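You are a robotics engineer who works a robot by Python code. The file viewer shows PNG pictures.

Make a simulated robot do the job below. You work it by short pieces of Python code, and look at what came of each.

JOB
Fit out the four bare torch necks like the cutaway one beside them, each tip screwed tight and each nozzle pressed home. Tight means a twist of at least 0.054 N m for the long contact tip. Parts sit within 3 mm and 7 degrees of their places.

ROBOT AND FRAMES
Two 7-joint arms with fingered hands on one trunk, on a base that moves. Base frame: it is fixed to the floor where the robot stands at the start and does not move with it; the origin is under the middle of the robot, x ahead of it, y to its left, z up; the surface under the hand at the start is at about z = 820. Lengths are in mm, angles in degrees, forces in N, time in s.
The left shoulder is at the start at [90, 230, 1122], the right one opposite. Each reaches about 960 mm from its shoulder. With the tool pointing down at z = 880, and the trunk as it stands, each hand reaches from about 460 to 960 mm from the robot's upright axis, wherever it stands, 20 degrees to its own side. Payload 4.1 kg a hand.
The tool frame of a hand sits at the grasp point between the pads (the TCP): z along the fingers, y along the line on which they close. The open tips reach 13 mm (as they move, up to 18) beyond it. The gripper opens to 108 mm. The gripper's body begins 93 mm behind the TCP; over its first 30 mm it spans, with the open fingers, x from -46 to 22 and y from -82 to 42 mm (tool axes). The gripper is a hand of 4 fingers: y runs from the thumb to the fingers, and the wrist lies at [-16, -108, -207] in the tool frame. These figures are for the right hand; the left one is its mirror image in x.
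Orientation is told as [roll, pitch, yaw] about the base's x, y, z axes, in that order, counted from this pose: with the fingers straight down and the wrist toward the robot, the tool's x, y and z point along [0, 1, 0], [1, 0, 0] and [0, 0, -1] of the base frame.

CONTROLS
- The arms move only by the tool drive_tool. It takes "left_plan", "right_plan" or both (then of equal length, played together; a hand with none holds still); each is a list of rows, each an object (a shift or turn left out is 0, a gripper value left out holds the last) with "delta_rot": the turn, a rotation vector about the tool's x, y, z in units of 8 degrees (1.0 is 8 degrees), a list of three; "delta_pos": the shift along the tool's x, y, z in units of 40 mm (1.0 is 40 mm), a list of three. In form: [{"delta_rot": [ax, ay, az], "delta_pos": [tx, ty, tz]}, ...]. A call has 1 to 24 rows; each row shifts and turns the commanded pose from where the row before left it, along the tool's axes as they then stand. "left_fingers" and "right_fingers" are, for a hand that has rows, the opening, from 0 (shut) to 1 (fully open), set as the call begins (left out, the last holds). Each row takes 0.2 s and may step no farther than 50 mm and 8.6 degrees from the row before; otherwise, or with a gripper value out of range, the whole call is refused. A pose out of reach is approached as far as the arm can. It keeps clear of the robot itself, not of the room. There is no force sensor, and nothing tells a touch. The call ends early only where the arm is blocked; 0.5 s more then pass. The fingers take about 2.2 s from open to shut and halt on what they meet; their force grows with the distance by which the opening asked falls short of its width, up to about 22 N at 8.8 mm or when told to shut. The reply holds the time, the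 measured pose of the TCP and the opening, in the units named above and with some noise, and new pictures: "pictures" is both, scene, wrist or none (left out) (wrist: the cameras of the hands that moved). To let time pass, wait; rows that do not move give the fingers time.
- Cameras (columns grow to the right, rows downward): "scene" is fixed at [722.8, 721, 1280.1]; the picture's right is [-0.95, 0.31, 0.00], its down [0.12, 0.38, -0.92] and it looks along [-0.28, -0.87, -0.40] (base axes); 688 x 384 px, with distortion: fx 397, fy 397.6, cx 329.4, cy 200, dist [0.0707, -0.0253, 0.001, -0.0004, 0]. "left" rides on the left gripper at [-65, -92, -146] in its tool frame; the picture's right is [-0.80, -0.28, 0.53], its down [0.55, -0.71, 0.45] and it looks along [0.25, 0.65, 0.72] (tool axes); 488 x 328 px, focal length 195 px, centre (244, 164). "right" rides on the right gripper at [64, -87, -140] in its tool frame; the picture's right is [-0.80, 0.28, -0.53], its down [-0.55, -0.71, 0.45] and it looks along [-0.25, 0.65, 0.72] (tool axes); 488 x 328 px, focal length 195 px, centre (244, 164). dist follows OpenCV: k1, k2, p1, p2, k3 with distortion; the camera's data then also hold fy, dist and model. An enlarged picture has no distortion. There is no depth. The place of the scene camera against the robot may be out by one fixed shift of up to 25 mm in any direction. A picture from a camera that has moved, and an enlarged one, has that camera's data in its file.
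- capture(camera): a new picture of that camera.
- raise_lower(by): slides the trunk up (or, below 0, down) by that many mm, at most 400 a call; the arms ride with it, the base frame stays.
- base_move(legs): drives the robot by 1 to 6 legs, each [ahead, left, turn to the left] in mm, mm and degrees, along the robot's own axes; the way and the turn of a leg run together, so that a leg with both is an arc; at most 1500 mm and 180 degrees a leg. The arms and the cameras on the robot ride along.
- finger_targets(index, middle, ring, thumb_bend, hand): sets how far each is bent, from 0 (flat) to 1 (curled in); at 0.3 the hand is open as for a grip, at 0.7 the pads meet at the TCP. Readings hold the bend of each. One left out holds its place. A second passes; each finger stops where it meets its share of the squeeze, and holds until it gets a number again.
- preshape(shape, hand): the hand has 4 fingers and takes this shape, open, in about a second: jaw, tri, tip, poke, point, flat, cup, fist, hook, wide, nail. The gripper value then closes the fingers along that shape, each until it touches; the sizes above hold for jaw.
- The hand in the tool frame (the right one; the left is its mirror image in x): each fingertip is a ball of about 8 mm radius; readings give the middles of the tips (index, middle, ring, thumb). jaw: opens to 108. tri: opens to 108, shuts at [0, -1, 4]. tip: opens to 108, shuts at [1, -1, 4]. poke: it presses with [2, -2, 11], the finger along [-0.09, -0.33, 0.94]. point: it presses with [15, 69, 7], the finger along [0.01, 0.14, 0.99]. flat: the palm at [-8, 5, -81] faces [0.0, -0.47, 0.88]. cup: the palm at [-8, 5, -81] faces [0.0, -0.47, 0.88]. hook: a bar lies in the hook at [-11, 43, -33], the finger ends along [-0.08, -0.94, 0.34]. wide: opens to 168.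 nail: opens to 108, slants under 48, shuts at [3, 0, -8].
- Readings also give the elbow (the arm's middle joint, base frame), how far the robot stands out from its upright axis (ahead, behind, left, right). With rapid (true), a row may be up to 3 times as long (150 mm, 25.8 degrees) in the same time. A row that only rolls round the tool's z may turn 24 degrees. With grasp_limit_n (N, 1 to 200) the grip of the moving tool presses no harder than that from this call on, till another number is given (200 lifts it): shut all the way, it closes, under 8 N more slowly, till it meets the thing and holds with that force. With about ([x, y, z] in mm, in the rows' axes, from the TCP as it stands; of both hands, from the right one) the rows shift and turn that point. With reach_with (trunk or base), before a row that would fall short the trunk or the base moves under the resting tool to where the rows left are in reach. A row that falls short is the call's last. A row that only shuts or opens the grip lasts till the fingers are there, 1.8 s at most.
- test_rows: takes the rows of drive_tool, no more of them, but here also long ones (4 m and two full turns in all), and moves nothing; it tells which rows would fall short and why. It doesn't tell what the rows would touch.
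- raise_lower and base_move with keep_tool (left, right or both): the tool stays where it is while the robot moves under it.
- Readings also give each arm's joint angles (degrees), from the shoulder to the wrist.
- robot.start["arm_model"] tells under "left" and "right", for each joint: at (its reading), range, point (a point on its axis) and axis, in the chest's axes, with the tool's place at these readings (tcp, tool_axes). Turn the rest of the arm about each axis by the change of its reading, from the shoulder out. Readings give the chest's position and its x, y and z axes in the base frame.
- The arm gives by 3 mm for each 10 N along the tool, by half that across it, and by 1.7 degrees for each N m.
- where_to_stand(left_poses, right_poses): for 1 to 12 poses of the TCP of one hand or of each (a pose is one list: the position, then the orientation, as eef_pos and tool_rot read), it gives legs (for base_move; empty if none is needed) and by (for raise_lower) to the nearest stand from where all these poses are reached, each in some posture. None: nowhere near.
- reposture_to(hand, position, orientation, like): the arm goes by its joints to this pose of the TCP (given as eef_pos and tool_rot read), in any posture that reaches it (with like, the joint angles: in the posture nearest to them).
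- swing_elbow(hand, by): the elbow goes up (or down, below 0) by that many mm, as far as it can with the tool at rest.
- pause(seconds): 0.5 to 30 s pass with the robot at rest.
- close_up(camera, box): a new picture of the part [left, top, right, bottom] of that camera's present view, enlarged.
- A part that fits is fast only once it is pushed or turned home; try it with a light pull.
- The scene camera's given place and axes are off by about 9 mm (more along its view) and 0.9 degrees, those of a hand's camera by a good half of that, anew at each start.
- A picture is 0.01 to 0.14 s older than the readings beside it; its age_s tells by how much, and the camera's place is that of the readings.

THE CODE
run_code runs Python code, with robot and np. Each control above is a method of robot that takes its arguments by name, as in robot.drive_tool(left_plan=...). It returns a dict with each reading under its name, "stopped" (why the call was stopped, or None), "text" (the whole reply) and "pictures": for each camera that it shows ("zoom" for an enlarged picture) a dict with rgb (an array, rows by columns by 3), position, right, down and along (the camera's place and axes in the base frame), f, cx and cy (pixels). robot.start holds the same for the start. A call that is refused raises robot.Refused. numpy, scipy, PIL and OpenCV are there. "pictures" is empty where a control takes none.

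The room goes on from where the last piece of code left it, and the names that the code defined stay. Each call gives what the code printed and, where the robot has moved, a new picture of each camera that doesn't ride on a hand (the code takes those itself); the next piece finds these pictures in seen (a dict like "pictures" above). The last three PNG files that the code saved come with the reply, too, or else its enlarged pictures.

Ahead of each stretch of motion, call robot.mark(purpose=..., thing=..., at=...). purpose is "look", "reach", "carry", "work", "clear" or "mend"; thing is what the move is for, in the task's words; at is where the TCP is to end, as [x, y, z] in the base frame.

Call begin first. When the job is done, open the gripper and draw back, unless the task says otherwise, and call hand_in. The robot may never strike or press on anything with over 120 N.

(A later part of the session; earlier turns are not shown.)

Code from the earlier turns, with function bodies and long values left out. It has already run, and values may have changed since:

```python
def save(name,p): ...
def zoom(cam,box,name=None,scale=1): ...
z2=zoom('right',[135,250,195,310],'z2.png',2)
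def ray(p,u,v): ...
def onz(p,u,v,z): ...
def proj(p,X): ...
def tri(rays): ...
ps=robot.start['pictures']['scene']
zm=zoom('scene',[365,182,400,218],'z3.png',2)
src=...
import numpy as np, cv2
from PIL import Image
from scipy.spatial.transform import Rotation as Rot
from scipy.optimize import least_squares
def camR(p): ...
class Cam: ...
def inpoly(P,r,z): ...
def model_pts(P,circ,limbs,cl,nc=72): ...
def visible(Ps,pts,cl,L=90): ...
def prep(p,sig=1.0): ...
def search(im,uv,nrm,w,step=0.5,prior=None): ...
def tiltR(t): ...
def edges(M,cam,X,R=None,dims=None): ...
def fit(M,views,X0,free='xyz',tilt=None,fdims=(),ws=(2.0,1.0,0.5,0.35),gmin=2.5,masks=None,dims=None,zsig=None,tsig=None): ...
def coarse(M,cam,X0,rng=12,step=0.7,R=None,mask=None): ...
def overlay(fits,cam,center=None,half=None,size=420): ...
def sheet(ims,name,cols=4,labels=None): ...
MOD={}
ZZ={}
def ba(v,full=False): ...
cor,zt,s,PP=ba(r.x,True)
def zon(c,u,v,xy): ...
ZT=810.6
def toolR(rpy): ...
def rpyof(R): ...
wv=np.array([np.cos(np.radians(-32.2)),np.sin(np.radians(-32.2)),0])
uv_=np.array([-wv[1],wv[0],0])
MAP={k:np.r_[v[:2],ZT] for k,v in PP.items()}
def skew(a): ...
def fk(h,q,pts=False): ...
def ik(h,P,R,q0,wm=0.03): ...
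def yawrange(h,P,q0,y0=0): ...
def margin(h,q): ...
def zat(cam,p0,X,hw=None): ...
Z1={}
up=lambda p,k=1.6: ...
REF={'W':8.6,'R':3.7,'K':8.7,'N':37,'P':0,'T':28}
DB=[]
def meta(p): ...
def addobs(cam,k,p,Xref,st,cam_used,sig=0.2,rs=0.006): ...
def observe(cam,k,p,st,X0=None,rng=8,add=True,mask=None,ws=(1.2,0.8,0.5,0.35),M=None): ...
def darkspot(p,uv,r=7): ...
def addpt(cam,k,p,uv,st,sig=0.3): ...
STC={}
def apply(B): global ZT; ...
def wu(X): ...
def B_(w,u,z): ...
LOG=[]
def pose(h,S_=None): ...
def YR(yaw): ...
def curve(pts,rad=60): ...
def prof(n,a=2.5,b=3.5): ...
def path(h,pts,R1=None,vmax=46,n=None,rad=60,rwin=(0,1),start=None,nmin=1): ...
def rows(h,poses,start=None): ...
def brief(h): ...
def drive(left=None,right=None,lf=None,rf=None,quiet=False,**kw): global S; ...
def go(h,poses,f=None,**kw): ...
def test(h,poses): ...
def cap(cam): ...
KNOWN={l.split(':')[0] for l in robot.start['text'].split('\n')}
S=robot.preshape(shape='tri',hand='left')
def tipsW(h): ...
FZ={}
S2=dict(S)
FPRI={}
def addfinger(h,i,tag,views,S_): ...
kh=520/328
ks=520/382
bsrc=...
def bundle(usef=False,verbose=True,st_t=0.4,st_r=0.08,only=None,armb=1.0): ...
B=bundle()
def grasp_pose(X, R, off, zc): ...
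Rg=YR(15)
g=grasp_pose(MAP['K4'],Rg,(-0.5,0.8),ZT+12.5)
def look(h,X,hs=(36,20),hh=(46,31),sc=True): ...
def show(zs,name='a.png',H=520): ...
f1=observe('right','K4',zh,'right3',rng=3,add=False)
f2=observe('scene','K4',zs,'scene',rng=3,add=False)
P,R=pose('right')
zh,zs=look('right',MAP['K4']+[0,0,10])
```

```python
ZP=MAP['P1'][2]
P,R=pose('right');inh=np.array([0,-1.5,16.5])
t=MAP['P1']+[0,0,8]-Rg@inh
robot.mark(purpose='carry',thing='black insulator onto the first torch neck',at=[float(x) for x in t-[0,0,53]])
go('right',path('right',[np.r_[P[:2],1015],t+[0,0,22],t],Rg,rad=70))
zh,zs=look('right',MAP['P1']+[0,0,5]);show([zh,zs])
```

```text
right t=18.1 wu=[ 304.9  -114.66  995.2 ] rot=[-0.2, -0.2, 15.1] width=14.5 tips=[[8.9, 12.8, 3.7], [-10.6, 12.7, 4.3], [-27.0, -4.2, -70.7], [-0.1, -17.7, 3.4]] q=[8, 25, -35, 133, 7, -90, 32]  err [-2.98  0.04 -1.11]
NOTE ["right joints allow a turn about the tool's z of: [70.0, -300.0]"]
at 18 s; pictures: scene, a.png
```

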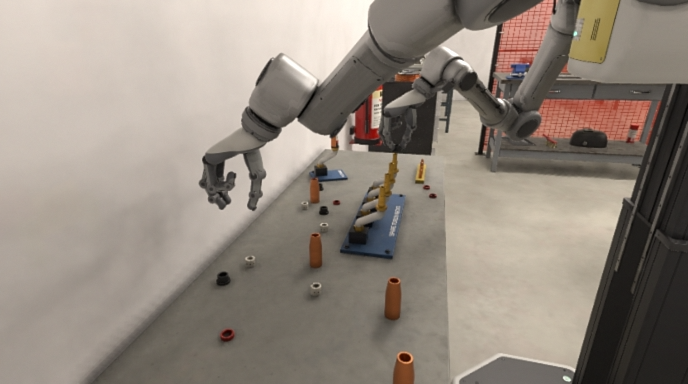

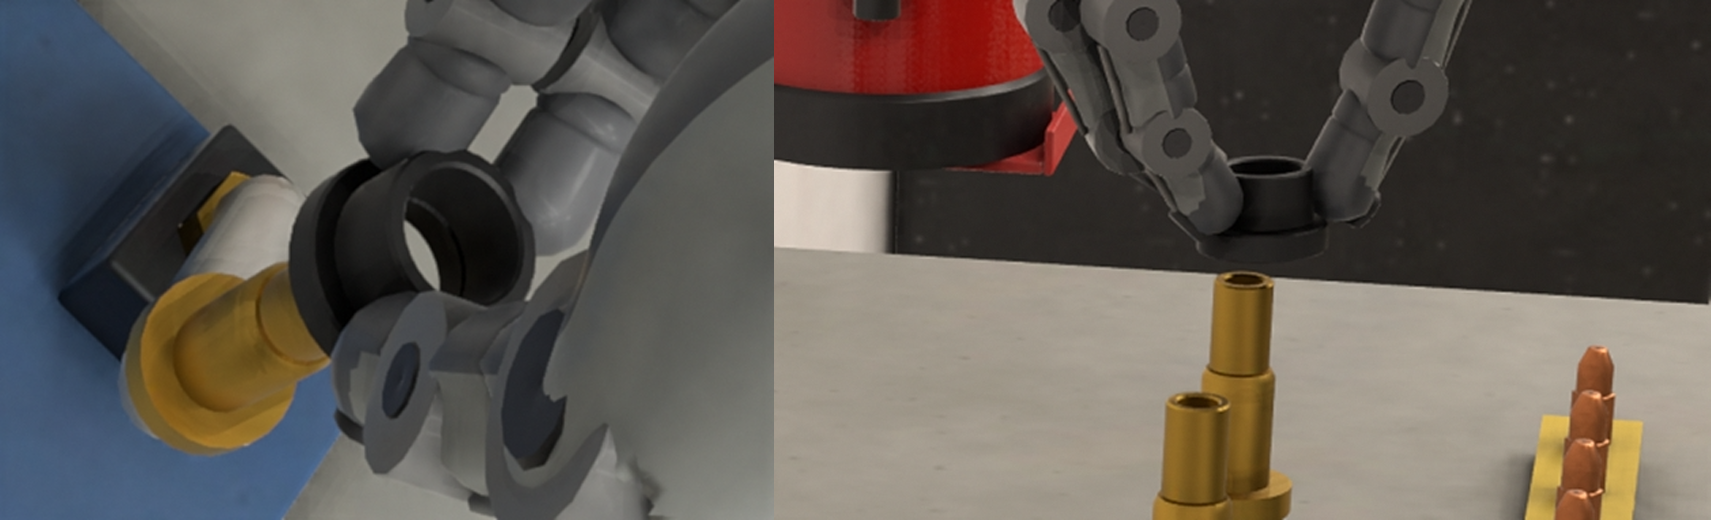

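```python
src=src.replace("masks[vi](uv,loc,ids)","masks[vi](uv,W,ids)").replace("vis&=mask(uv,loc,ids)","vis&=mask(uv,W,ids)")
_M=MOD;exec(src.split("MOD={}")[0]);MOD=_M
src3=r'''
def finger_spheres(h,S_=None):
    S_=S_ or S;P,R=pose(h,S_);T=np.array(S_[h+'_fingertips']);out=[]
    for i in (0,1,3):
        if T[i][2]<-25: continue
        d=np.array([0,0.66,-0.75]) if i<3 else np.array([0,-0.55,-0.83])
        for t,r in ((0,8.6),(6,8.8),(12,9.5),(20,12.5),(30,11),(42,12),(52,14)):
            dd=d*min(t,20)+(np.array([0,0.4,-0.92]) if i<3 else np.array([0,-0.15,-0.99]))*max(t-20,0)
            out.append((P+R@(T[i]+dd),r))
    return out
def occl(cam,spheres=(),revs=()):
    def m(uv,W,ids):
        d=cam.o-W;d/=np.linalg.norm(d,axis=1)[:,None];ok=np.ones(len(W),bool)
        for c,r in spheres:
            t=((c-W)*d).sum(1);q=W+d*np.maximum(t,0)[:,None];ok&=np.linalg.norm(q-c,axis=1)>r
        for Pf,X,R in revs:
            ok&=visible([Pf],(W-X)@R,R.T@(cam.o-X),L=140)
        return ok
    return m
def solid(r,z0,z1): return [(0,z0),(r,z0),(r,z1),(0,z1)]
def hull(k):
    d=MOD[k]['dims']
    if k=='K': return [(0,-.5),(d['rf']+.7,-.5),(d['rf']+.7,d['hf']+.7),(d['ro']+.7,d['hf']+.7),(d['ro']+.7,d['h']+.7),(0,d['h']+.7)]
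    if k=='T': return solid(6.6,-11,29)
    return solid(d['ro']+.7,-.5,d['h']+.7)
STACK={'P%d'%i:[] for i in (1,2,3,4)}
def seat(k):
    d=MOD['P']['dims'];z=-d['h2']
    return z+{'K':0,'R':MOD['K']['dims']['h'],'W':MOD['K']['dims']['h']+MOD['R']['dims']['h']+0.3,'T':d['h2'],'N':MOD['K']['dims']['hf']}[k]
def stack_revs(pk):
    return [(hull(k),MAP[pk]+[0,0,seat(k)],np.eye(3)) for k in STACK[pk]]
def post_revs(pk):
    d=MOD['P']['dims']
    return [([(0,.5),(d['r1']+.5,.5),(d['r1']+.5,-19),(d['r2']+.5,-19),(d['r2']+.5,-45),(13.6,-45),(13.6,-53),(0,-53)],MAP[pk],np.eye(3))]+stack_revs(pk)
def measure(h,k,pk,zh,zs,inh,name='b.png',rng=4,tilt0=(0,0),verbose=True):
    P,R=pose(h);X0=P+R@inh;sp=finger_spheres(h);M=MOD[k]
    ch=Cam(zh,cor[h]);cs=Cam(zs,cor['scene'])
    mh=occl(ch,sp);uv,s=coarse(M,ch,X0,rng=rng,step=0.4,mask=mh,R=tiltR(tilt0));o,d=ch.ray(*uv);X1=o+d*np.linalg.norm(X0-o)
    f1=fit(M,[ch],X1,free='xyz',ws=(1.0,0.6,0.4),masks=[mh],zsig=0.3,tilt=tilt0)
    # neck as the hand camera sees it
    held=[(hull(k),f1['X'],tiltR(tilt0))];fs=[];dl=[];wt=[]
    for kk in ['P']+STACK[pk]:
        Xk=MAP[pk]+[0,0,0 if kk=='P' else seat(kk)]
        oth=[(hull(j),MAP[pk]+[0,0,seat(j)],np.eye(3)) for j in STACK[pk] if j!=kk]
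        if kk!='P': oth+=post_revs(pk)[:1]
        if kk!='P' and not (k=='N' or kk==STACK[pk][-1]): continue
        m=occl(ch,sp,held+oth)
        try:
            ff=fit(MOD[kk],[ch],Xk+(dl[0] if dl else 0),free='xy',ws=(1.5,0.8,0.5,0.35) if not dl else (0.8,0.5,0.35),masks=[m])
        except Exception as e: continue
        ff['col']=(255,0,255);fs.append(ff);dl.append(ff['X']-Xk);wt.append(ff['n'][0])
    dd=dl[0]
    if verbose: print(' neck in hand cam',[(wu(a),b,round(f['rms'],2)) for a,b,f in zip(dl,wt,fs)])
    ch2=Cam(zh,cor[h]);ch2.o=ch2.o-dd
    near=[r for q in STACK if int(q[1])>int(pk[1]) for r in post_revs(q)]
    ms=occl(cs,sp,near);mh2=occl(ch2,[(c-dd,r) for c,r in sp])
    Xa=f1['X']-dd;uv,s=coarse(M,cs,Xa,rng=2.5,step=0.3,mask=ms,R=tiltR(tilt0))
    Xb,e=tri([cs.ray(*uv),ch2.ray(*ch2.proj(Xa))])
    f=fit(M,[ch2,cs],Xb,free='xyzt',ws=(1.0,0.6,0.4,0.3),masks=[mh2,ms],tilt=tilt0,tsig=1.0,gmin=1.8)
    fp=fit(MOD['P'],[cs],MAP[pk],free='xz',ws=(0.6,0.35),masks=[occl(cs,sp,near+stack_revs(pk)+[(hull(k),f['X'],np.eye(3))])]);fp['col']=(255,0,255)
    for ff in fs: ff['X']=ff['X']-dd
    c=(f['X']+MAP[pk])/2+[0,0,{'N':25,'T':5}.get(k,-2)];hf={'N':62,'T':36}.get(k,32)
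    sheet([overlay([f]+fs,ch2,center=c,half=hf,size=640),overlay([f,fp],cs,center=c,half=hf,size=640)],name)
    ax=tiltR(f['tilt'])[:,2];f['ax']=ax;f['dd']=dd;f['inh']=R.T@(f['X']+dd-P);f['off']=f['X']-MAP[pk]
    if verbose: print(' part-post (w,u,z)',wu(f['off']),'axis lean deg (w,u)',np.degrees(wu(ax)[:2]),'rms',round(f['rms'],2),f['n'],'in hand',f['inh'],'gap',np.round(e,2),'scene post',wu(fp['X']-MAP[pk]),'single',wu(Xa-MAP[pk]))
    return f
'''
open('meas.py','w').write(src3);exec(src3)
f=measure('right','K','P1',zh,zs,inh)
```

```text
neck in hand cam [(array([-0.58, -0.38,  0.  ]), 104, 0.12)]
 part-post (w,u,z) [-3.96  0.6   8.49] axis lean deg (w,u) [ 2.74 -1.61] rms 0.15 [124, 145] in hand [ 0.63 -3.01 14.89] gap [0.41 0.41] scene post [ 0.13  0.08 -0.16] single [-2.41  0.1   7.09]
at 18 s; pictures: b.png
```

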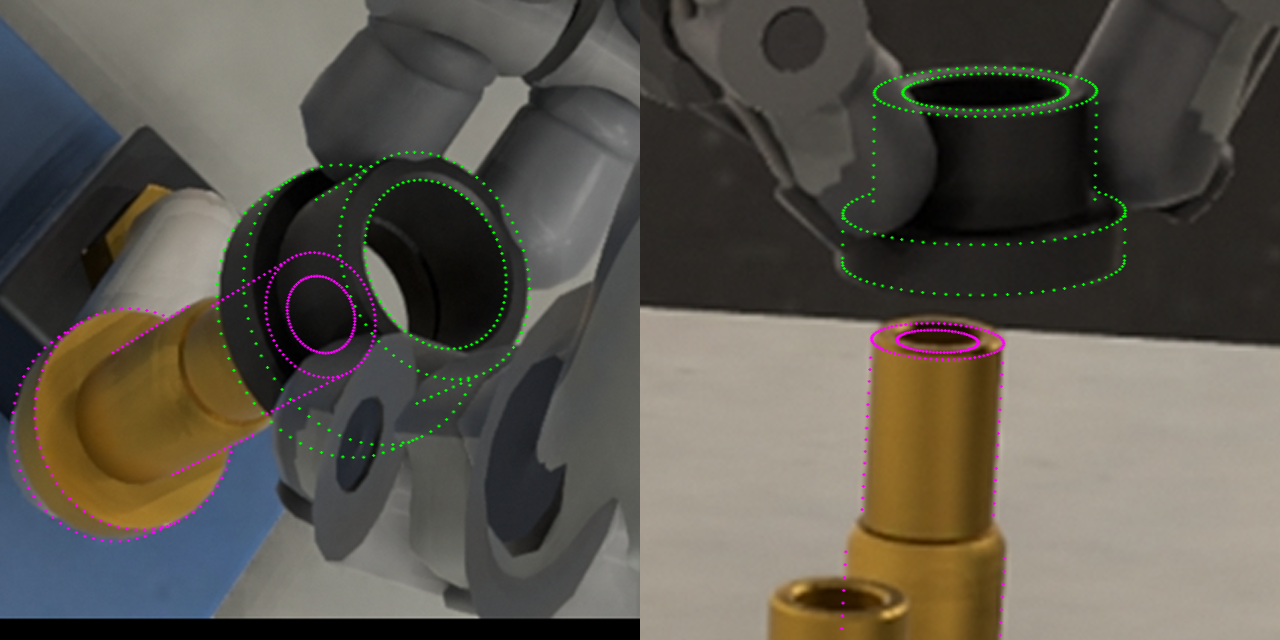

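```python
def camst(cam,p,st):
    c=Cam(p,cor[cam])
    if st in STC:
        v=STC[st];Rg_=camR(p);c.o=c.o+Rg_@v[:3];c.R=Rg_@Rot.from_rotvec(np.radians(cor[cam][3:6]+v[3:6])).as_matrix()
    if cam=='left': c.o=c.o-B['lb']
    return c
MP=dict(dims=dict(r1=6.55,rh=4.05,c=0.5,h1=20,r2=7.95,h2=45.5,rc=13.1,hc=6.8),prof=lambda d:[(0,-12),(d['rh'],-12),(d['rh'],0),(d['r1']-d['c'],0),(d['r1'],-d['c']),(d['r1'],-d['h1']),(d['r2'],-d['h1']-1.4),(d['r2'],-d['h2']),(d['rc'],-d['h2']),(d['rc'],-d['h2']-d['hc']),(0,-d['h2']-d['hc'])],circ=[2,3,5,7,8,9],limbs=[(4,5,14),(6,7,16),(8,9,4)])
ims=[]
for k in ('P4','P3','P1'):
    vs=[camst('left',Z1['left',k],'left1'),Cam(Z1['scene',k],cor['scene'])]
    if k=='P4': vs.append(Cam(zm,cor['scene']))
    if k=='P1': vs.append(camst('right',Z1['right',k],'right1'))
    near=[r for q in STACK if int(q[1])>int(k[1]) for r in post_revs(q)]
    f_=fit(MP,vs,MAP[k],free='xyz',fdims=('r1','rh','h1','r2','h2','rc','hc'),ws=(1.0,0.6,0.4,0.3),masks=[occl(v,(),near) for v in vs])
    print(k,wu(f_['X']-MAP[k]),{a:round(float(b),2) for a,b in f_['dims'].items()},f_['rms'])
    ims+=[overlay([f_],v,half=34,size=450) for v in vs]
sheet(ims,'a.png',4)
ims=[]
for k,l in (('N2',[('scene','scene'),('left','left0')]),('N3',[('scene','scene')])):
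    vs=[camst(c,ZZ[c,k][0],s) for c,s in l]
    f_=fit(MOD['N'],vs,MAP[k],free='xy',fdims=('ro','rt','ri','h','hc'),dims=dict(ro=14,rt=10.2,ri=7.8,hc=51,h=74),ws=(1.0,0.6,0.4,0.3))
    print(k,wu(f_['X']-MAP[k]),{a:round(float(b),2) for a,b in f_['dims'].items()},f_['rms'])
    ims+=[overlay([f_],v,size=550) for v in vs]
sheet(ims,'b.png',4)
```

```text
P4 [ 0.04  0.09 -0.06] {'r1': 6.98, 'rh': 4.09, 'c': 0.5, 'h1': 19.61, 'r2': 7.92, 'h2': 45.61, 'rc': 12.93, 'hc': 6.03} 0.1217888431931826
P3 [ 0.06 -0.   -0.01] {'r1': 7.02, 'rh': 4.13, 'c': 0.5, 'h1': 19.79, 'r2': 8.0, 'h2': 45.74, 'rc': 12.9, 'hc': 6.05} 0.1389581797909187
P1 [ 0.02 -0.05 -0.04] {'r1': 7.0, 'rh': 4.14, 'c': 0.5, 'h1': 19.44, 'r2': 7.98, 'h2': 45.43, 'rc': 12.95, 'hc': 6.01} 0.160866701029872
N2 [ 0.14 -0.38  0.  ] {'ro': 13.93, 'rt': 9.98, 'ri': 7.88, 'hc': 44.69, 'h': 72.87} 0.13125392783268866
N3 [ 0.06 -0.87  0.  ] {'ro': 13.9, 'rt': 9.61, 'ri': 8.35, 'hc': 46.4, 'h': 73.39} 0.11595795176165222
at 18 s; pictures: a.png, b.png
```

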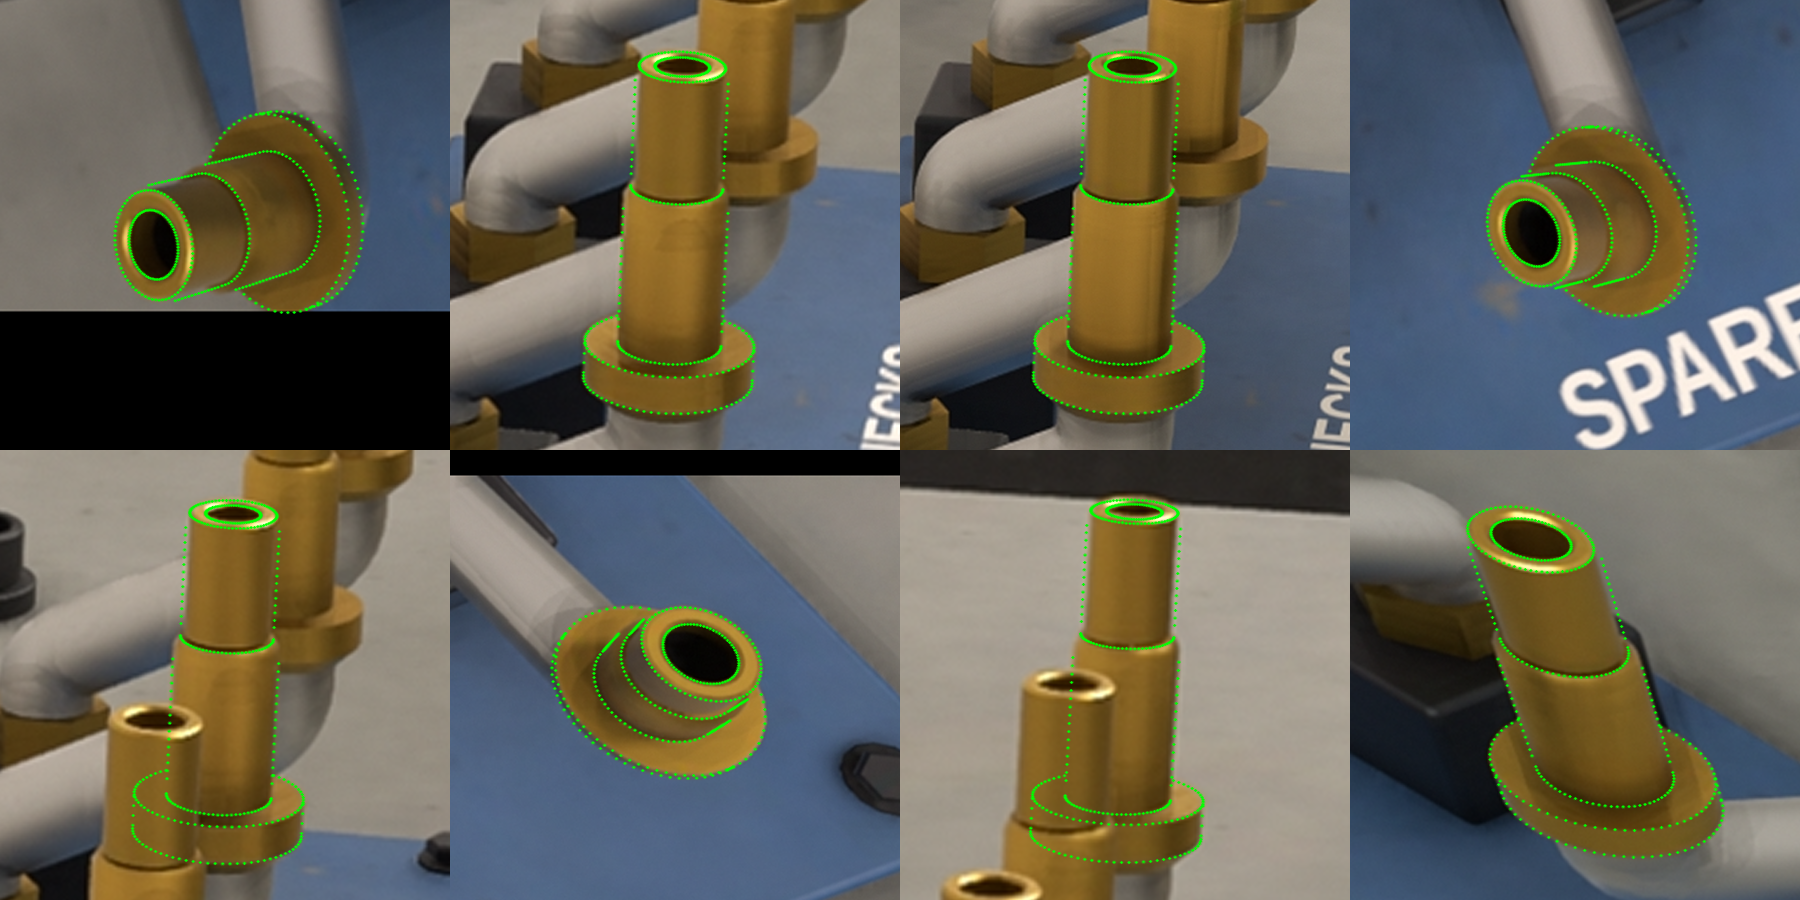

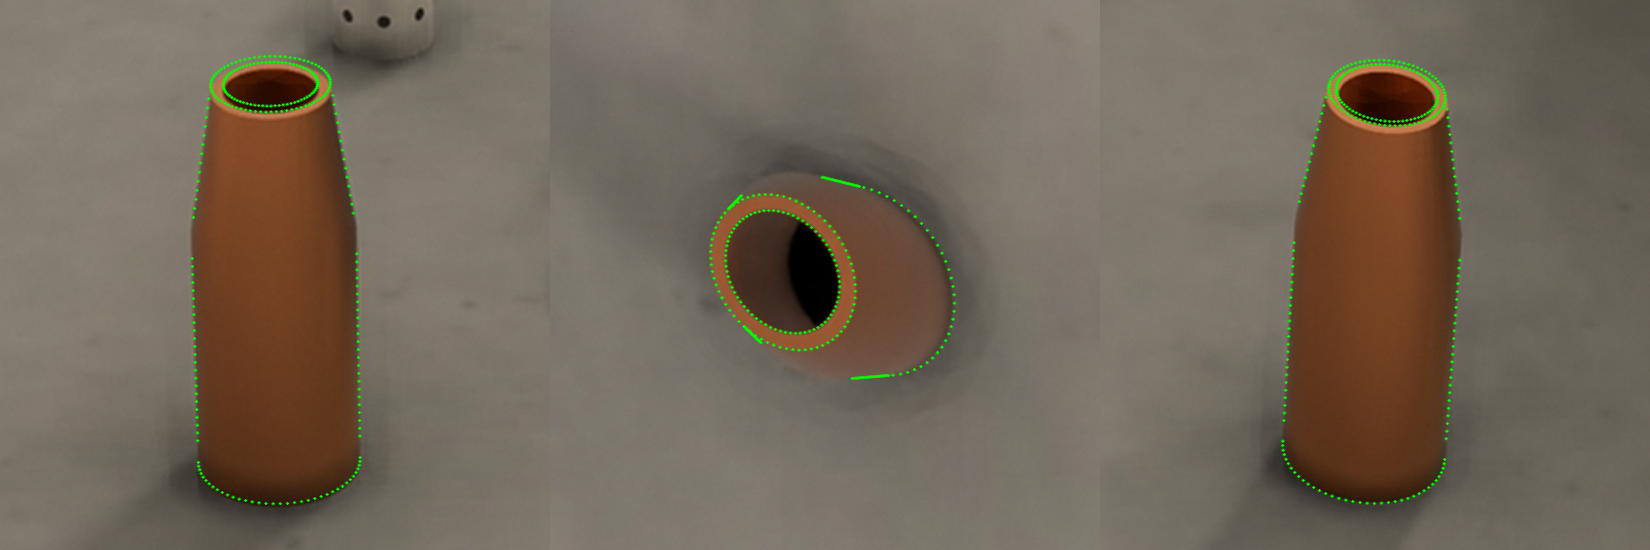

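```python
MP['dims']=dict(r1=6.55,rh=4.1,c=0.05,h1=19.8,r2=7.95,h2=45.6,rc=12.93,hc=6.0);MOD['P']=MP
ims=[]
for k,l in (('N2',[('scene','scene'),('left','left0')]),('N3',[('scene','scene')]),('N1',[('scene','scene'),('right','right0')])):
    vs=[camst(c,ZZ[c,k][0],s) for c,s in l]
    f_=fit(MOD['N'],vs,MAP[k],free='xy',fdims=('ro','rt','ri','h','hc'),dims=dict(ro=13.9,rt=10.0,ri=7.7,hc=45,h=71.8),ws=(0.8,0.6,0.4,0.3))
    print(k,wu(f_['X']-MAP[k]),{a:round(float(b),2) for a,b in f_['dims'].items()},f_['rms'])
    ims+=[overlay([f_],v,size=350) for v in vs]
sheet(ims,'a.png',5)
f=measure('right','K','P1',zh,zs,np.array([0.6,-3,14.9]))
```

```text
N2 [ 0.1  -0.19  0.  ] {'ro': 13.96, 'rt': 10.01, 'ri': 7.88, 'hc': 44.65, 'h': 71.69} 0.11739773233127537
N3 [ 0.06 -0.87  0.  ] {'ro': 13.9, 'rt': 9.99, 'ri': 7.9, 'hc': 45.75, 'h': 72.17} 0.04410386702010762
N1 [0.28 0.16 0.  ] {'ro': 13.91, 'rt': 10.02, 'ri': 7.89, 'hc': 41.48, 'h': 71.84} 0.20991108382100587
 neck in hand cam [(array([-0.46, -0.4 ,  0.  ]), 185, 0.09)]
 part-post (w,u,z) [-4.15  0.64  8.49] axis lean deg (w,u) [ 3.21 -1.67] rms 0.14 [115, 142] in hand [ 0.67 -3.07 14.88] gap [0.53 0.53] scene post [0.14 0.09 0.12] single [-2.64  0.14  7.25]
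at 18 s; pictures: a.png, b.png
```

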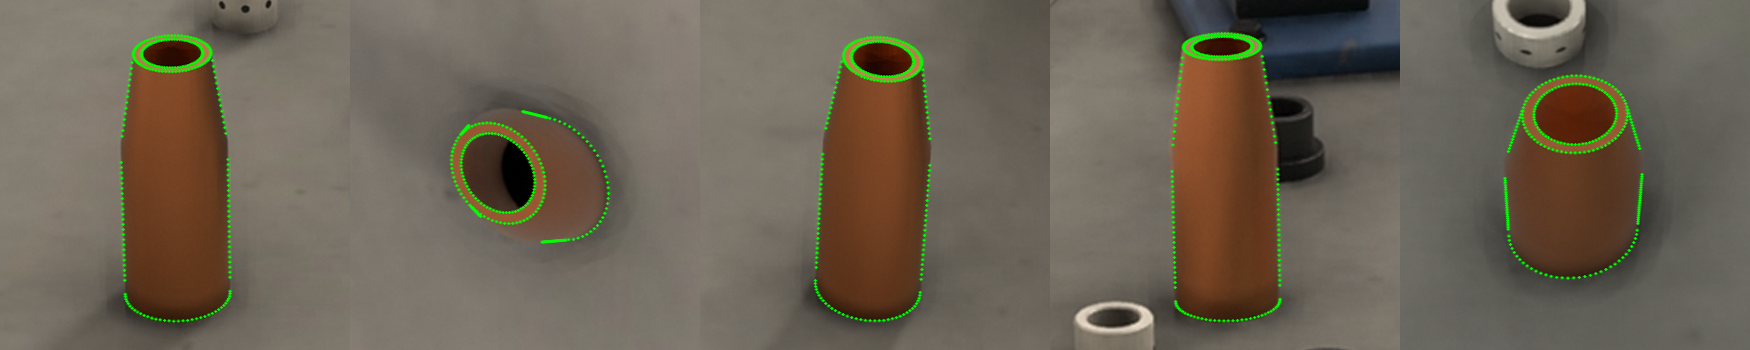

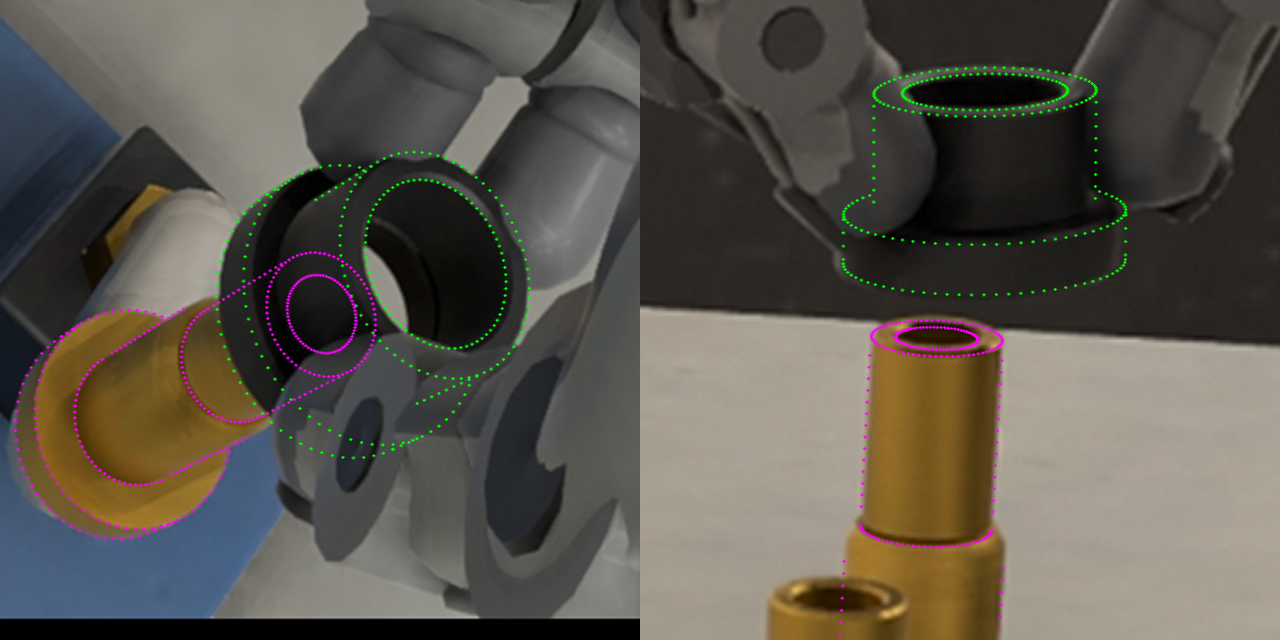

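```python
MOD['N']['dims']=dict(ro=13.92,rt=10.0,ri=7.9,hc=45.5,h=72.0);REF['N']=36
def aligned(h,f,z,level=1.0,gain=1.0):
    """hand pose that puts the held part upright on the post axis with its foot z above the post top"""
    P,R=pose(h);X=P+R@f['inh'];v=np.cross(f['ax'],[0,0,1.])*level;Q=Rot.from_rotvec(v).as_matrix()
    Xn=X-f['off']*[gain,gain,1]+[0,0,z]
    return Xn+Q@(P-X),Q@R
t,Rt=aligned('right',f,2.0)
go('right',path('right',[t],Rt,vmax=6))
zh,zs=look('right',MAP['P1']+[0,0,0]);f=measure('right','K','P1',zh,zs,f['inh'],rng=2)
```

```text
right t=19.0 wu=[ 307.69 -113.85  989.1 ] rot=[-2.4, -2.7, 14.7] width=15.9 tips=[[8.9, 12.8, 3.7], [-10.6, 12.7, 4.3], [-27.0, -4.2, -70.7], [-0.1, -17.7, 3.4]] q=[7, 24, -37, 132, 2, -87, 32]  err [-0.52  1.02  0.26]
NOTE ["right joints allow a turn about the tool's z of: [70.0, -300.0]"]
 neck in hand cam [(array([-0.6 , -1.19,  0.  ]), 198, 0.1)]
 part-post (w,u,z) [1.37 0.35 2.52] axis lean deg (w,u) [0.45 0.3 ] rms 0.13 [107, 124] in hand [-1.27 -1.69 14.77] gap [0.17 0.17] scene post [0.14 0.09 0.14] single [1.8  0.3  2.09]
at 19 s; pictures: scene, b.png
```

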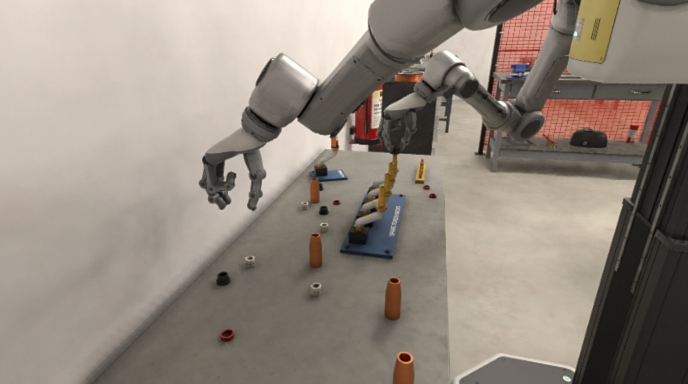

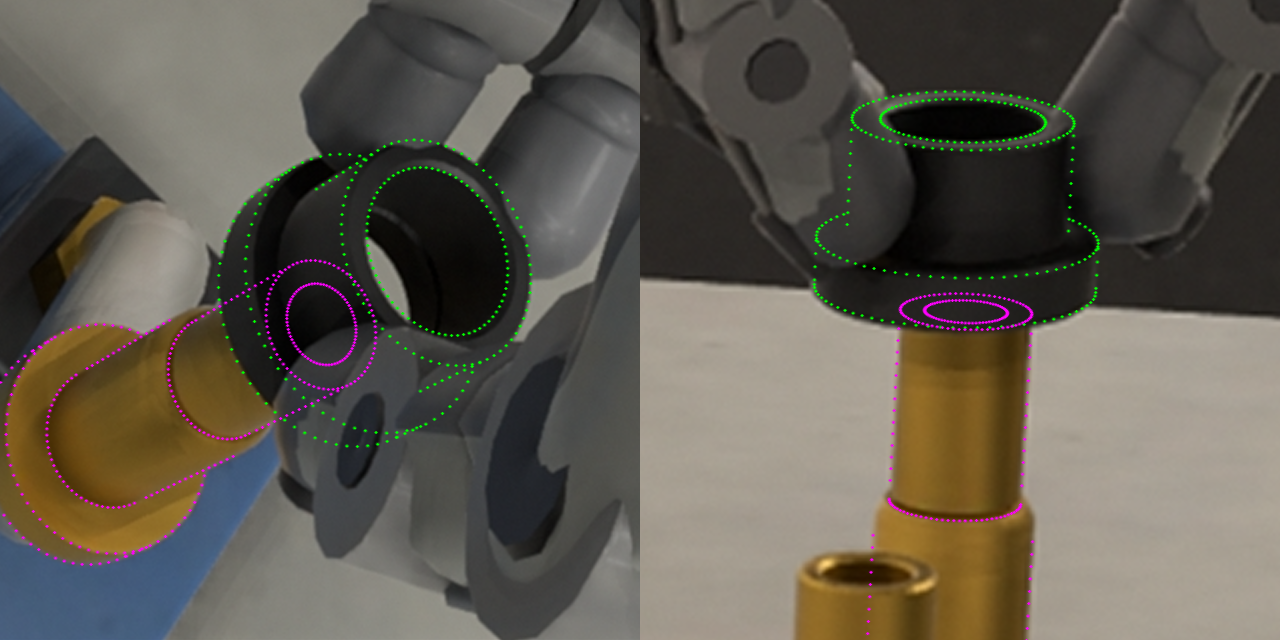

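```python
t,Rt=aligned('right',f,1.0,level=0)
go('right',path('right',[t,t-[0,0,14]],Rt,vmax=5,rad=1.5))
zh,zs=look('right',MAP['P1']+[0,0,-10]);f=measure('right','K','P1',zh,zs,f['inh'],rng=3)
```

```text
right t=20.5 wu=[ 307.97 -112.97  974.9 ] rot=[-2.4, -2.7, 14.7] width=14.6 tips=[[8.9, 12.8, 3.7], [-9.6, 12.7, 4.1], [-27.0, -4.2, -70.7], [-0.1, -17.7, 3.4]] q=[6, 24, -37, 130, 1, -85, 32]  err [1.64 1.23 1.32]
NOTE ["right joints allow a turn about the tool's z of: [80.0, -300.0]"]
 neck in hand cam [(array([-1.58,  1.02,  0.  ]), 146, 0.08)]
 part-post (w,u,z) [ -0.45   0.89 -12.02] axis lean deg (w,u) [ 0.9  -0.42] rms 0.14 [100, 129] in hand [ 1.33 -4.21 14.88] gap [0.23 0.23] scene post [0.17 0.1  0.04] single [  1.01   0.46 -13.85]
at 21 s; pictures: scene, b.png
```

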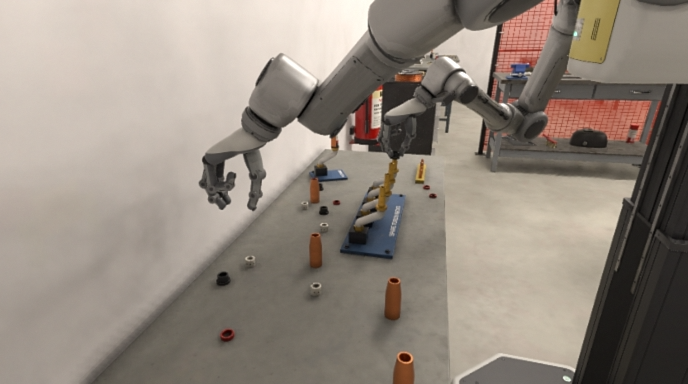

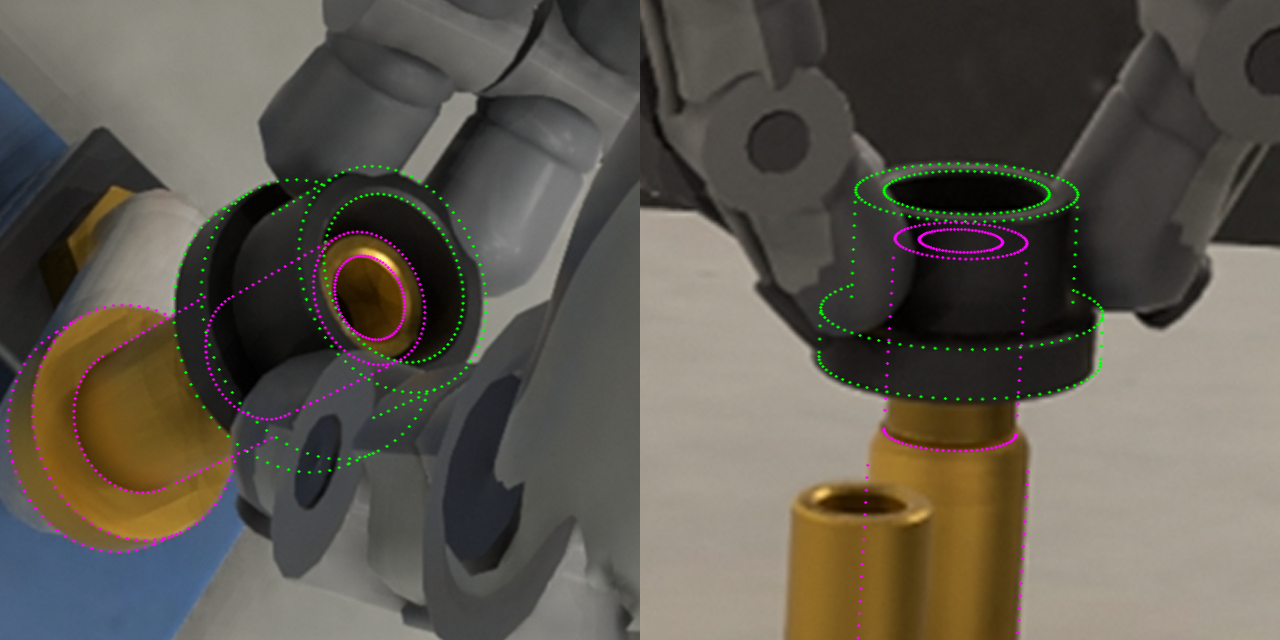

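```python
P,R=pose('right');print(R.T@(zh['position']-P),zh['age_s'],zs['age_s'])
print(np.degrees(Rot.from_matrix(R.T@camR(zh)).as_rotvec()))
P2,R2=pose('right',S2);print(R2.T@(FZ['right','right']['position']-P2),np.degrees(Rot.from_matrix(R2.T@camR(FZ['right','right'])).as_rotvec()))
P2,R2=pose('right',robot.start);p=robot.start['pictures'];print(R2.T@(z2['position']-P2),np.degrees(Rot.from_matrix(R2.T@camR(z2)).as_rotvec()))
for a,kw,s in LOG: print(s['time_s'],wu(s['left_eef_pos']),s['left_tool_rot'],s['left_grip_width'],s['chest position'],s['right_joint angles'])
print(test('right',[pose('right')]))
z_,_=look('right',MAP['P1']+[0,0,-10]);print(z_['position'],zh['position'],np.abs(z_['rgb'].astype(int)-zh['rgb']).mean())
```

```text
[  65.36  -88.54 -139.78] 0.032 0.025
[-34.43  47.92 141.27]
[  64.64  -87.33 -139.8 ] [-34.1   48.14 141.42]
[  65.49  -87.36 -138.63] [-34.39  48.21 141.22]
12.6 [ 539.95  376.07 1004.  ] [0.1, 0.0, -32.0] 39.2 [-129.5, 127.6, 1381.6] [7.1, 34.4, -17.4, 104.9, 28.7, -62.4, 11.2]
13.9 [ 539.87  376.02 1003.9 ] [0.1, 0.0, -32.1] 39.2 [-129.5, 127.6, 1381.6] [6.1, 32.3, -19.2, 97.3, 28.0, -54.9, 7.8]
15.4 [ 540.03  376.12 1003.8 ] [0.0, 0.1, -32.0] 39.2 [-129.4, 127.6, 1381.6] [6.1, 32.3, -19.2, 97.4, 27.9, -54.9, 7.9]
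18.1 [ 539.96  376.43 1003.8 ] [0.1, 0.0, -32.1] 39.2 [-128.6, 128.1, 1382.6] [8.1, 24.6, -34.9, 132.9, 7.0, -90.3, 31.8]
19.0 [ 539.41  377.86 1001.4 ] [0.0, -0.1, -32.1] 39.2 [-128.6, 128.3, 1382.6] [7.1, 24.5, -37.0, 131.7, 1.8, -87.3, 31.8]
20.5 [ 539.47  377.77 1001.3 ] [0.0, -0.1, -32.1] 39.2 [-128.5, 128.3, 1382.6] [5.8, 24.5, -37.4, 130.1, 0.9, -84.8, 31.7]
every row is in reach
right fingertips at the last pose, as now bent (base frame): [[214.0, -258.0, 970.0], [209.0, -275.0, 971.0], [185.0, -283.0, 1046.0], [183.0, -258.0, 970.0]]
[ 131.3 -163.3 1107.5] [ 131.3 -163.3 1107.5] 4.989993585898974
at 21 s; pictures: scene, 149_zoom.png, 150_zoom.png
```

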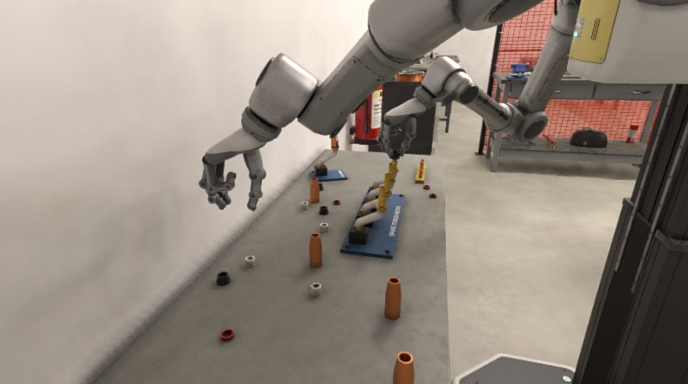

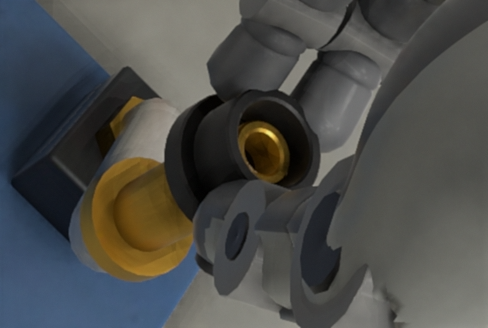

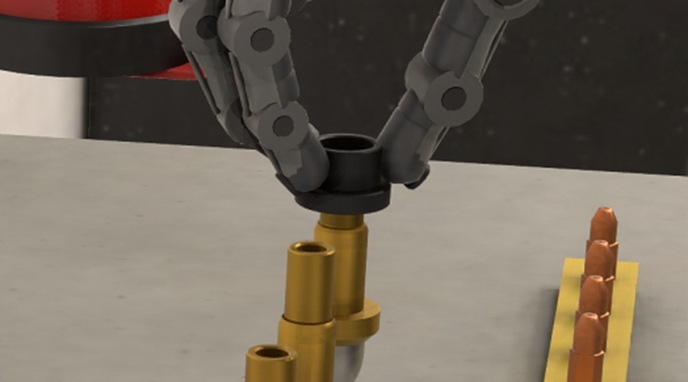

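```python
t,Rt=aligned('right',f,-15,level=0)
go('right',path('right',[t,t-[0,0,30.8]],Rt,vmax=7,rad=2))
zh,zs=look('right',MAP['P1']+[0,0,-35]);show([zh,zs]);f=measure('right','K','P1',zh,zs,f['inh'],rng=3)
```

```text
right t=22.6 wu=[ 309.12 -115.55  943.1 ] rot=[-2.5, -2.8, 14.8] width=14.9 tips=[[8.9, 12.8, 3.7], [-10.1, 13.2, 3.8], [-27.0, -4.2, -70.7], [-0.1, -17.7, 3.4]] q=[3, 24, -38, 126, -1, -78, 32]  err [ 0.71 -1.69  1.98]
NOTE ["right joints allow a turn about the tool's z of: [70.0, -300.0]"]
 neck in hand cam [(array([-1.55,  1.22,  0.  ]), 195, 0.12)]
 part-post (w,u,z) [  0.56  -0.25 -44.77] axis lean deg (w,u) [-1.3   1.09] rms 0.12 [107, 71] in hand [ 3.01 -3.97 15.76] gap [0.01 0.01] scene post [0.01 0.01 0.33] single [  2.25  -0.73 -47.6 ]
at 23 s; pictures: scene, a.png, b.png
```

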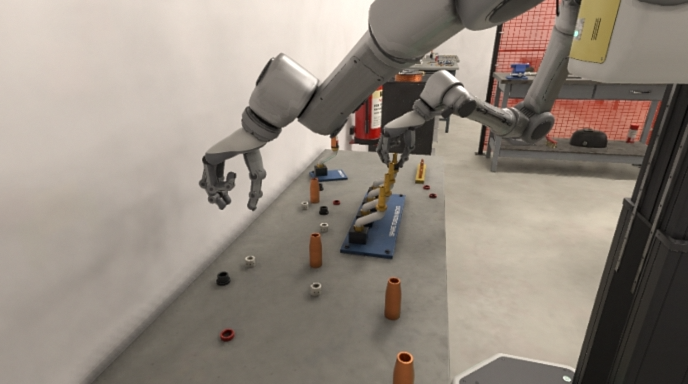

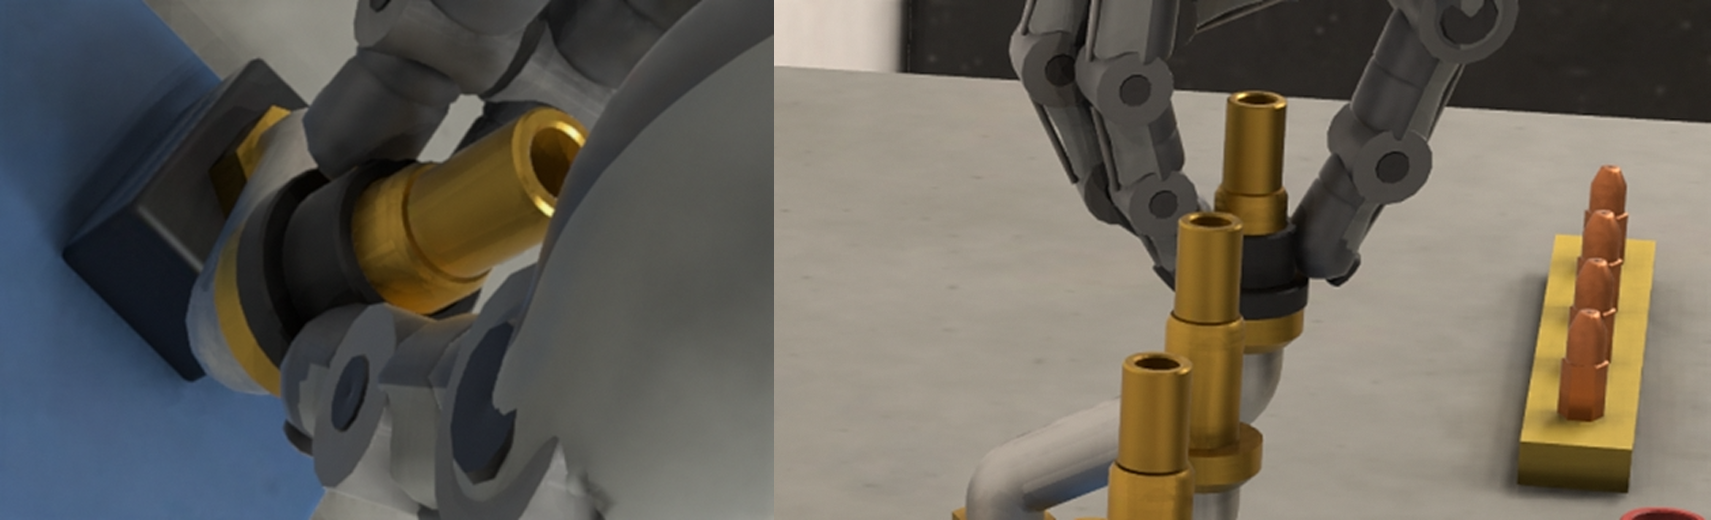

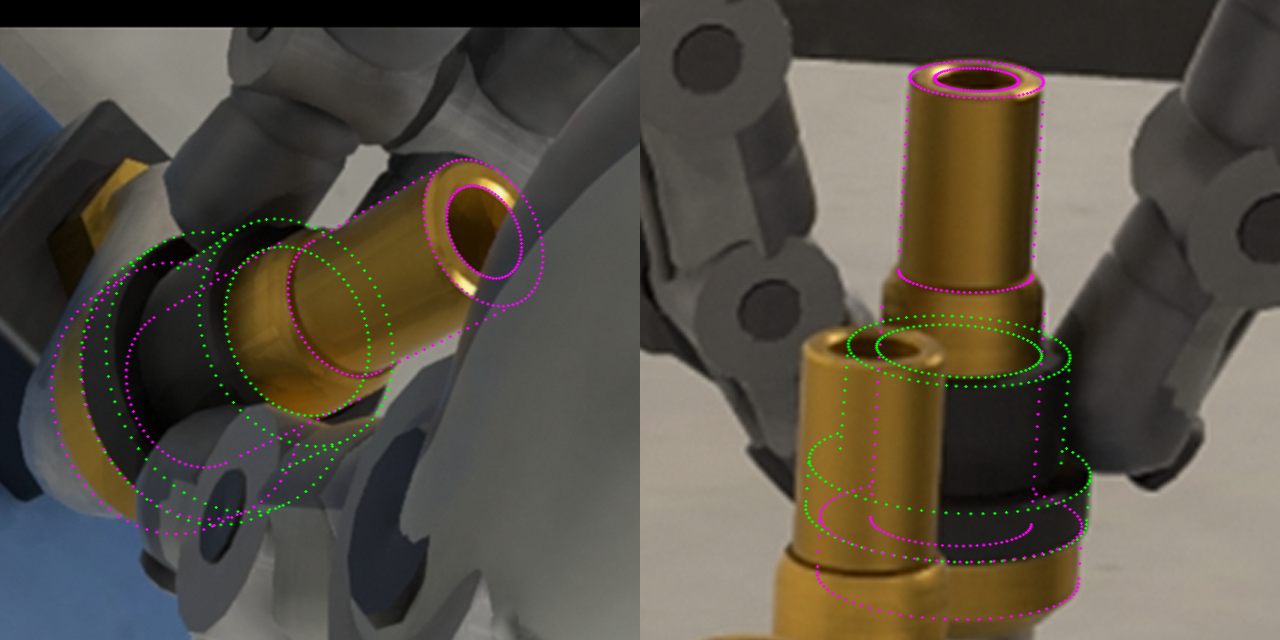

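```python
src4=r'''
def chain(h,i0=0):
    P=np.zeros(3);R=np.eye(3);out=[]
    for a,kw,s in LOG[i0:]:
        for r in a.get(h+'_plan',[]):
            P=P+R@np.array(r['delta_pos'])*40;R=R@Rot.from_rotvec(np.radians(np.array(r['delta_rot'])*8)).as_matrix()
        if h+'_plan' in a: out.append((P,R,*pose(h,s)))
    return out
I0={'left':0,'right':0}
def cmdpose(h,verbose=False,tau=12):
    C=chain(h,I0[h])
    if not C: return pose(h)
    Pn,Rn,Pm,Rm=C[-1];n=len(C);C=C[-40:];wt=np.exp(-np.arange(len(C))[::-1]/tau/2)
    A=np.array([Rn.T@(c[0]-Pn) for c in C]);Q=Rot.from_matrix([Rn.T@c[1] for c in C]);M=np.array([c[2] for c in C]);RM=Rot.from_matrix([c[3] for c in C])
    def f(v,raw=False):
        R=Rot.from_rotvec(v[3:])*Rot.from_matrix(Rm)
        e=M-(v[:3]+R.apply(A));r=np.degrees((RM*(R*Q).inv()).as_rotvec())
        if raw: return e,r
        return np.r_[(e*wt[:,None]/0.8).ravel(),(r*wt[:,None]/0.15).ravel()]
    r=least_squares(f,np.r_[Pm,0,0,0],loss='soft_l1',x_scale=[1,1,1,.003,.003,.003])
    if verbose:
        e,rr=f(r.x,True);print(np.c_[e@wv,e@uv_,e[:,2],rr])
    return r.x[:3],Rot.from_rotvec(r.x[3:]).as_matrix()@Rm
'''
exec(src4)
P,R=cmdpose('right',True);print(wu(P),rpyof(R));print(P+np.array(S['right_fingertips'])@R.T);print(test('right',[pose('right')]))
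```

```text
[[ 1.86  0.14  0.22 -0.17 -0.04 -0.28]
 [ 1.07 -0.68 -0.51  0.08  0.09  0.12]
 [ 1.24 -0.58 -0.11  0.08  0.09  0.12]
 [-1.82 -0.79 -0.97 -0.17 -0.04  0.22]
 [-2.32  0.22 -0.7   0.11  0.04 -0.23]
 [-0.7   1.48  0.62  0.11  0.04 -0.23]
 [-0.05 -0.16  2.6  -0.01 -0.03 -0.13]]
[ 309.17 -115.39  940.5 ] [ -2.5   -2.77 -17.27]
[[ 215.12 -257.91  937.04]
 [ 209.83 -276.14  937.79]
 [ 185.72 -282.93 1012.02]
 [ 183.33 -257.43  936.26]]
every row is in reach
right fingertips at the last pose, as now bent (base frame): [[214.0, -259.0, 936.0], [209.0, -277.0, 937.0], [185.0, -284.0, 1012.0], [183.0, -259.0, 936.0]]
at 23 s; pictures: scene
```

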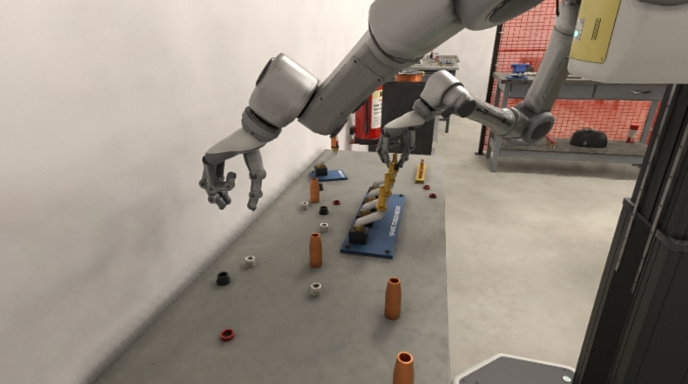

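```python
mot=open('mot.py').read()
mot=mot.replace("P,R=start or pose(h)","P,R=start or cmdpose(h)").replace("LOG=[]\n","")
exec(mot)
KNOWN|={"left joints allow a turn about the tool's z of","right joints allow a turn about the tool's z of"}
def _mount(h,prs):
    ps_=[];rs=[]
    for s,p in prs:
        P,R=pose(h,s);ps_.append(R.T@(p['position']-P));rs.append(R.T@camR(p))
    return np.mean(ps_,0),Rot.from_matrix(rs).mean().as_matrix()
MOUNT={'right':_mount('right',[(robot.start,z2),(S2,FZ['right','right']),(S,zh)]),'left':_mount('left',[(robot.start,ZZ['left','W2'][0]),(S2,FZ['left','left'])])}
print(MOUNT['right'][0],MOUNT['left'][0])
MOUNT['right']=(np.array([64.2,-87.2,-139.8]),MOUNT['right'][1]);MOUNT['left']=(np.array([-64.8,-92.1,-146.0]),MOUNT['left'][1])
def campose(h,p):
    R=camR(p)@MOUNT[h][1].T;return p['position']-R@MOUNT[h][0],R
m=open('meas.py').read()
m=m.replace("def finger_spheres(h,S_=None):\n    S_=S_ or S;P,R=pose(h,S_);","def finger_spheres(h,PR=None):\n    S_=S;P,R=PR or pose(h);")
m=m.replace("P,R=pose(h);X0=P+R@inh;sp=finger_spheres(h)","P,R=campose(h,zh);X0=P+R@inh;sp=finger_spheres(h,(P,R))").replace("STACK={'P%d'%i:[] for i in (1,2,3,4)}\n","")
m=m.replace("sp,near);mh2=occl(ch2,[(c-dd,r) for c,r in sp])","[(c-dd,r) for c,r in sp],near+(post_revs(pk) if inside else []));mh2=occl(ch2,[(c-dd,r) for c,r in sp],post_revs(pk) if inside else [])").replace("verbose=True):","verbose=True,inside=False):")
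open('meas.py','w').write(m);exec(m)
def aligned(h,f,z,level=1.0,gain=1.0):
    P,R=cmdpose(h);X=P+R@f['inh'];v=np.cross(f['ax'],[0,0,1.])*level;Q=Rot.from_rotvec(v).as_matrix()
    Xn=X-f['off']*[gain,gain,1]+[0,0,z]
    return Xn+Q@(P-X),Q@R
def mark(p,t,X): robot.mark(purpose=p,thing=t,at=[round(float(x),1) for x in X])
P,R=cmdpose('right')
mark('clear','black insulator on the first torch neck',P+[0,0,60])
go('right',[(P,R)],f=0.36)
STACK['P1'].append('K')
Rg=YR(15);g=grasp_pose(MAP['K1'],Rg,(-0.3,-1.5),ZT+12.5)
pp=path('right',[np.r_[P[:2],1022],np.r_[g[:2],985],g+[0,0,30],g],Rg,rad=45,rwin=(0.15,0.7))
print(np.array([wu(p) for p,r in pp]))
```

```text
[  65.76  -87.73 -139.06] [ -65.48  -90.92 -145.09]
right t=24.1 wu=[ 308.57 -115.43  939.7 ] rot=[-2.5, -2.6, 14.7] width=38.5 tips=[[9.8, 26.9, 4.4], [-10.3, 26.6, 3.5], [-27.2, -6.8, -60.9], [-2.3, -27.8, 2.6]] q=[3, 24, -38, 126, -1, -78, 32]  err [-0.6  -0.04 -0.8 ]
[[ 309.06 -115.37  953.94]
 [ 309.5  -115.46  984.55]
 [ 333.25 -120.67 1015.3 ]
 [ 374.45 -129.71 1011.92]
 [ 415.53 -138.72 1005.58]
 [ 456.61 -147.74  999.23]
 [ 497.7  -156.75  992.89]
 [ 535.69 -165.09  977.81]
 [ 548.79 -167.96  938.7 ]
 [ 548.79 -167.96  896.16]
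 [ 548.79 -167.96  864.57]
 [ 548.79 -167.96  845.12]
 [ 548.79 -167.96  837.83]]
at 24 s; pictures: scene
```

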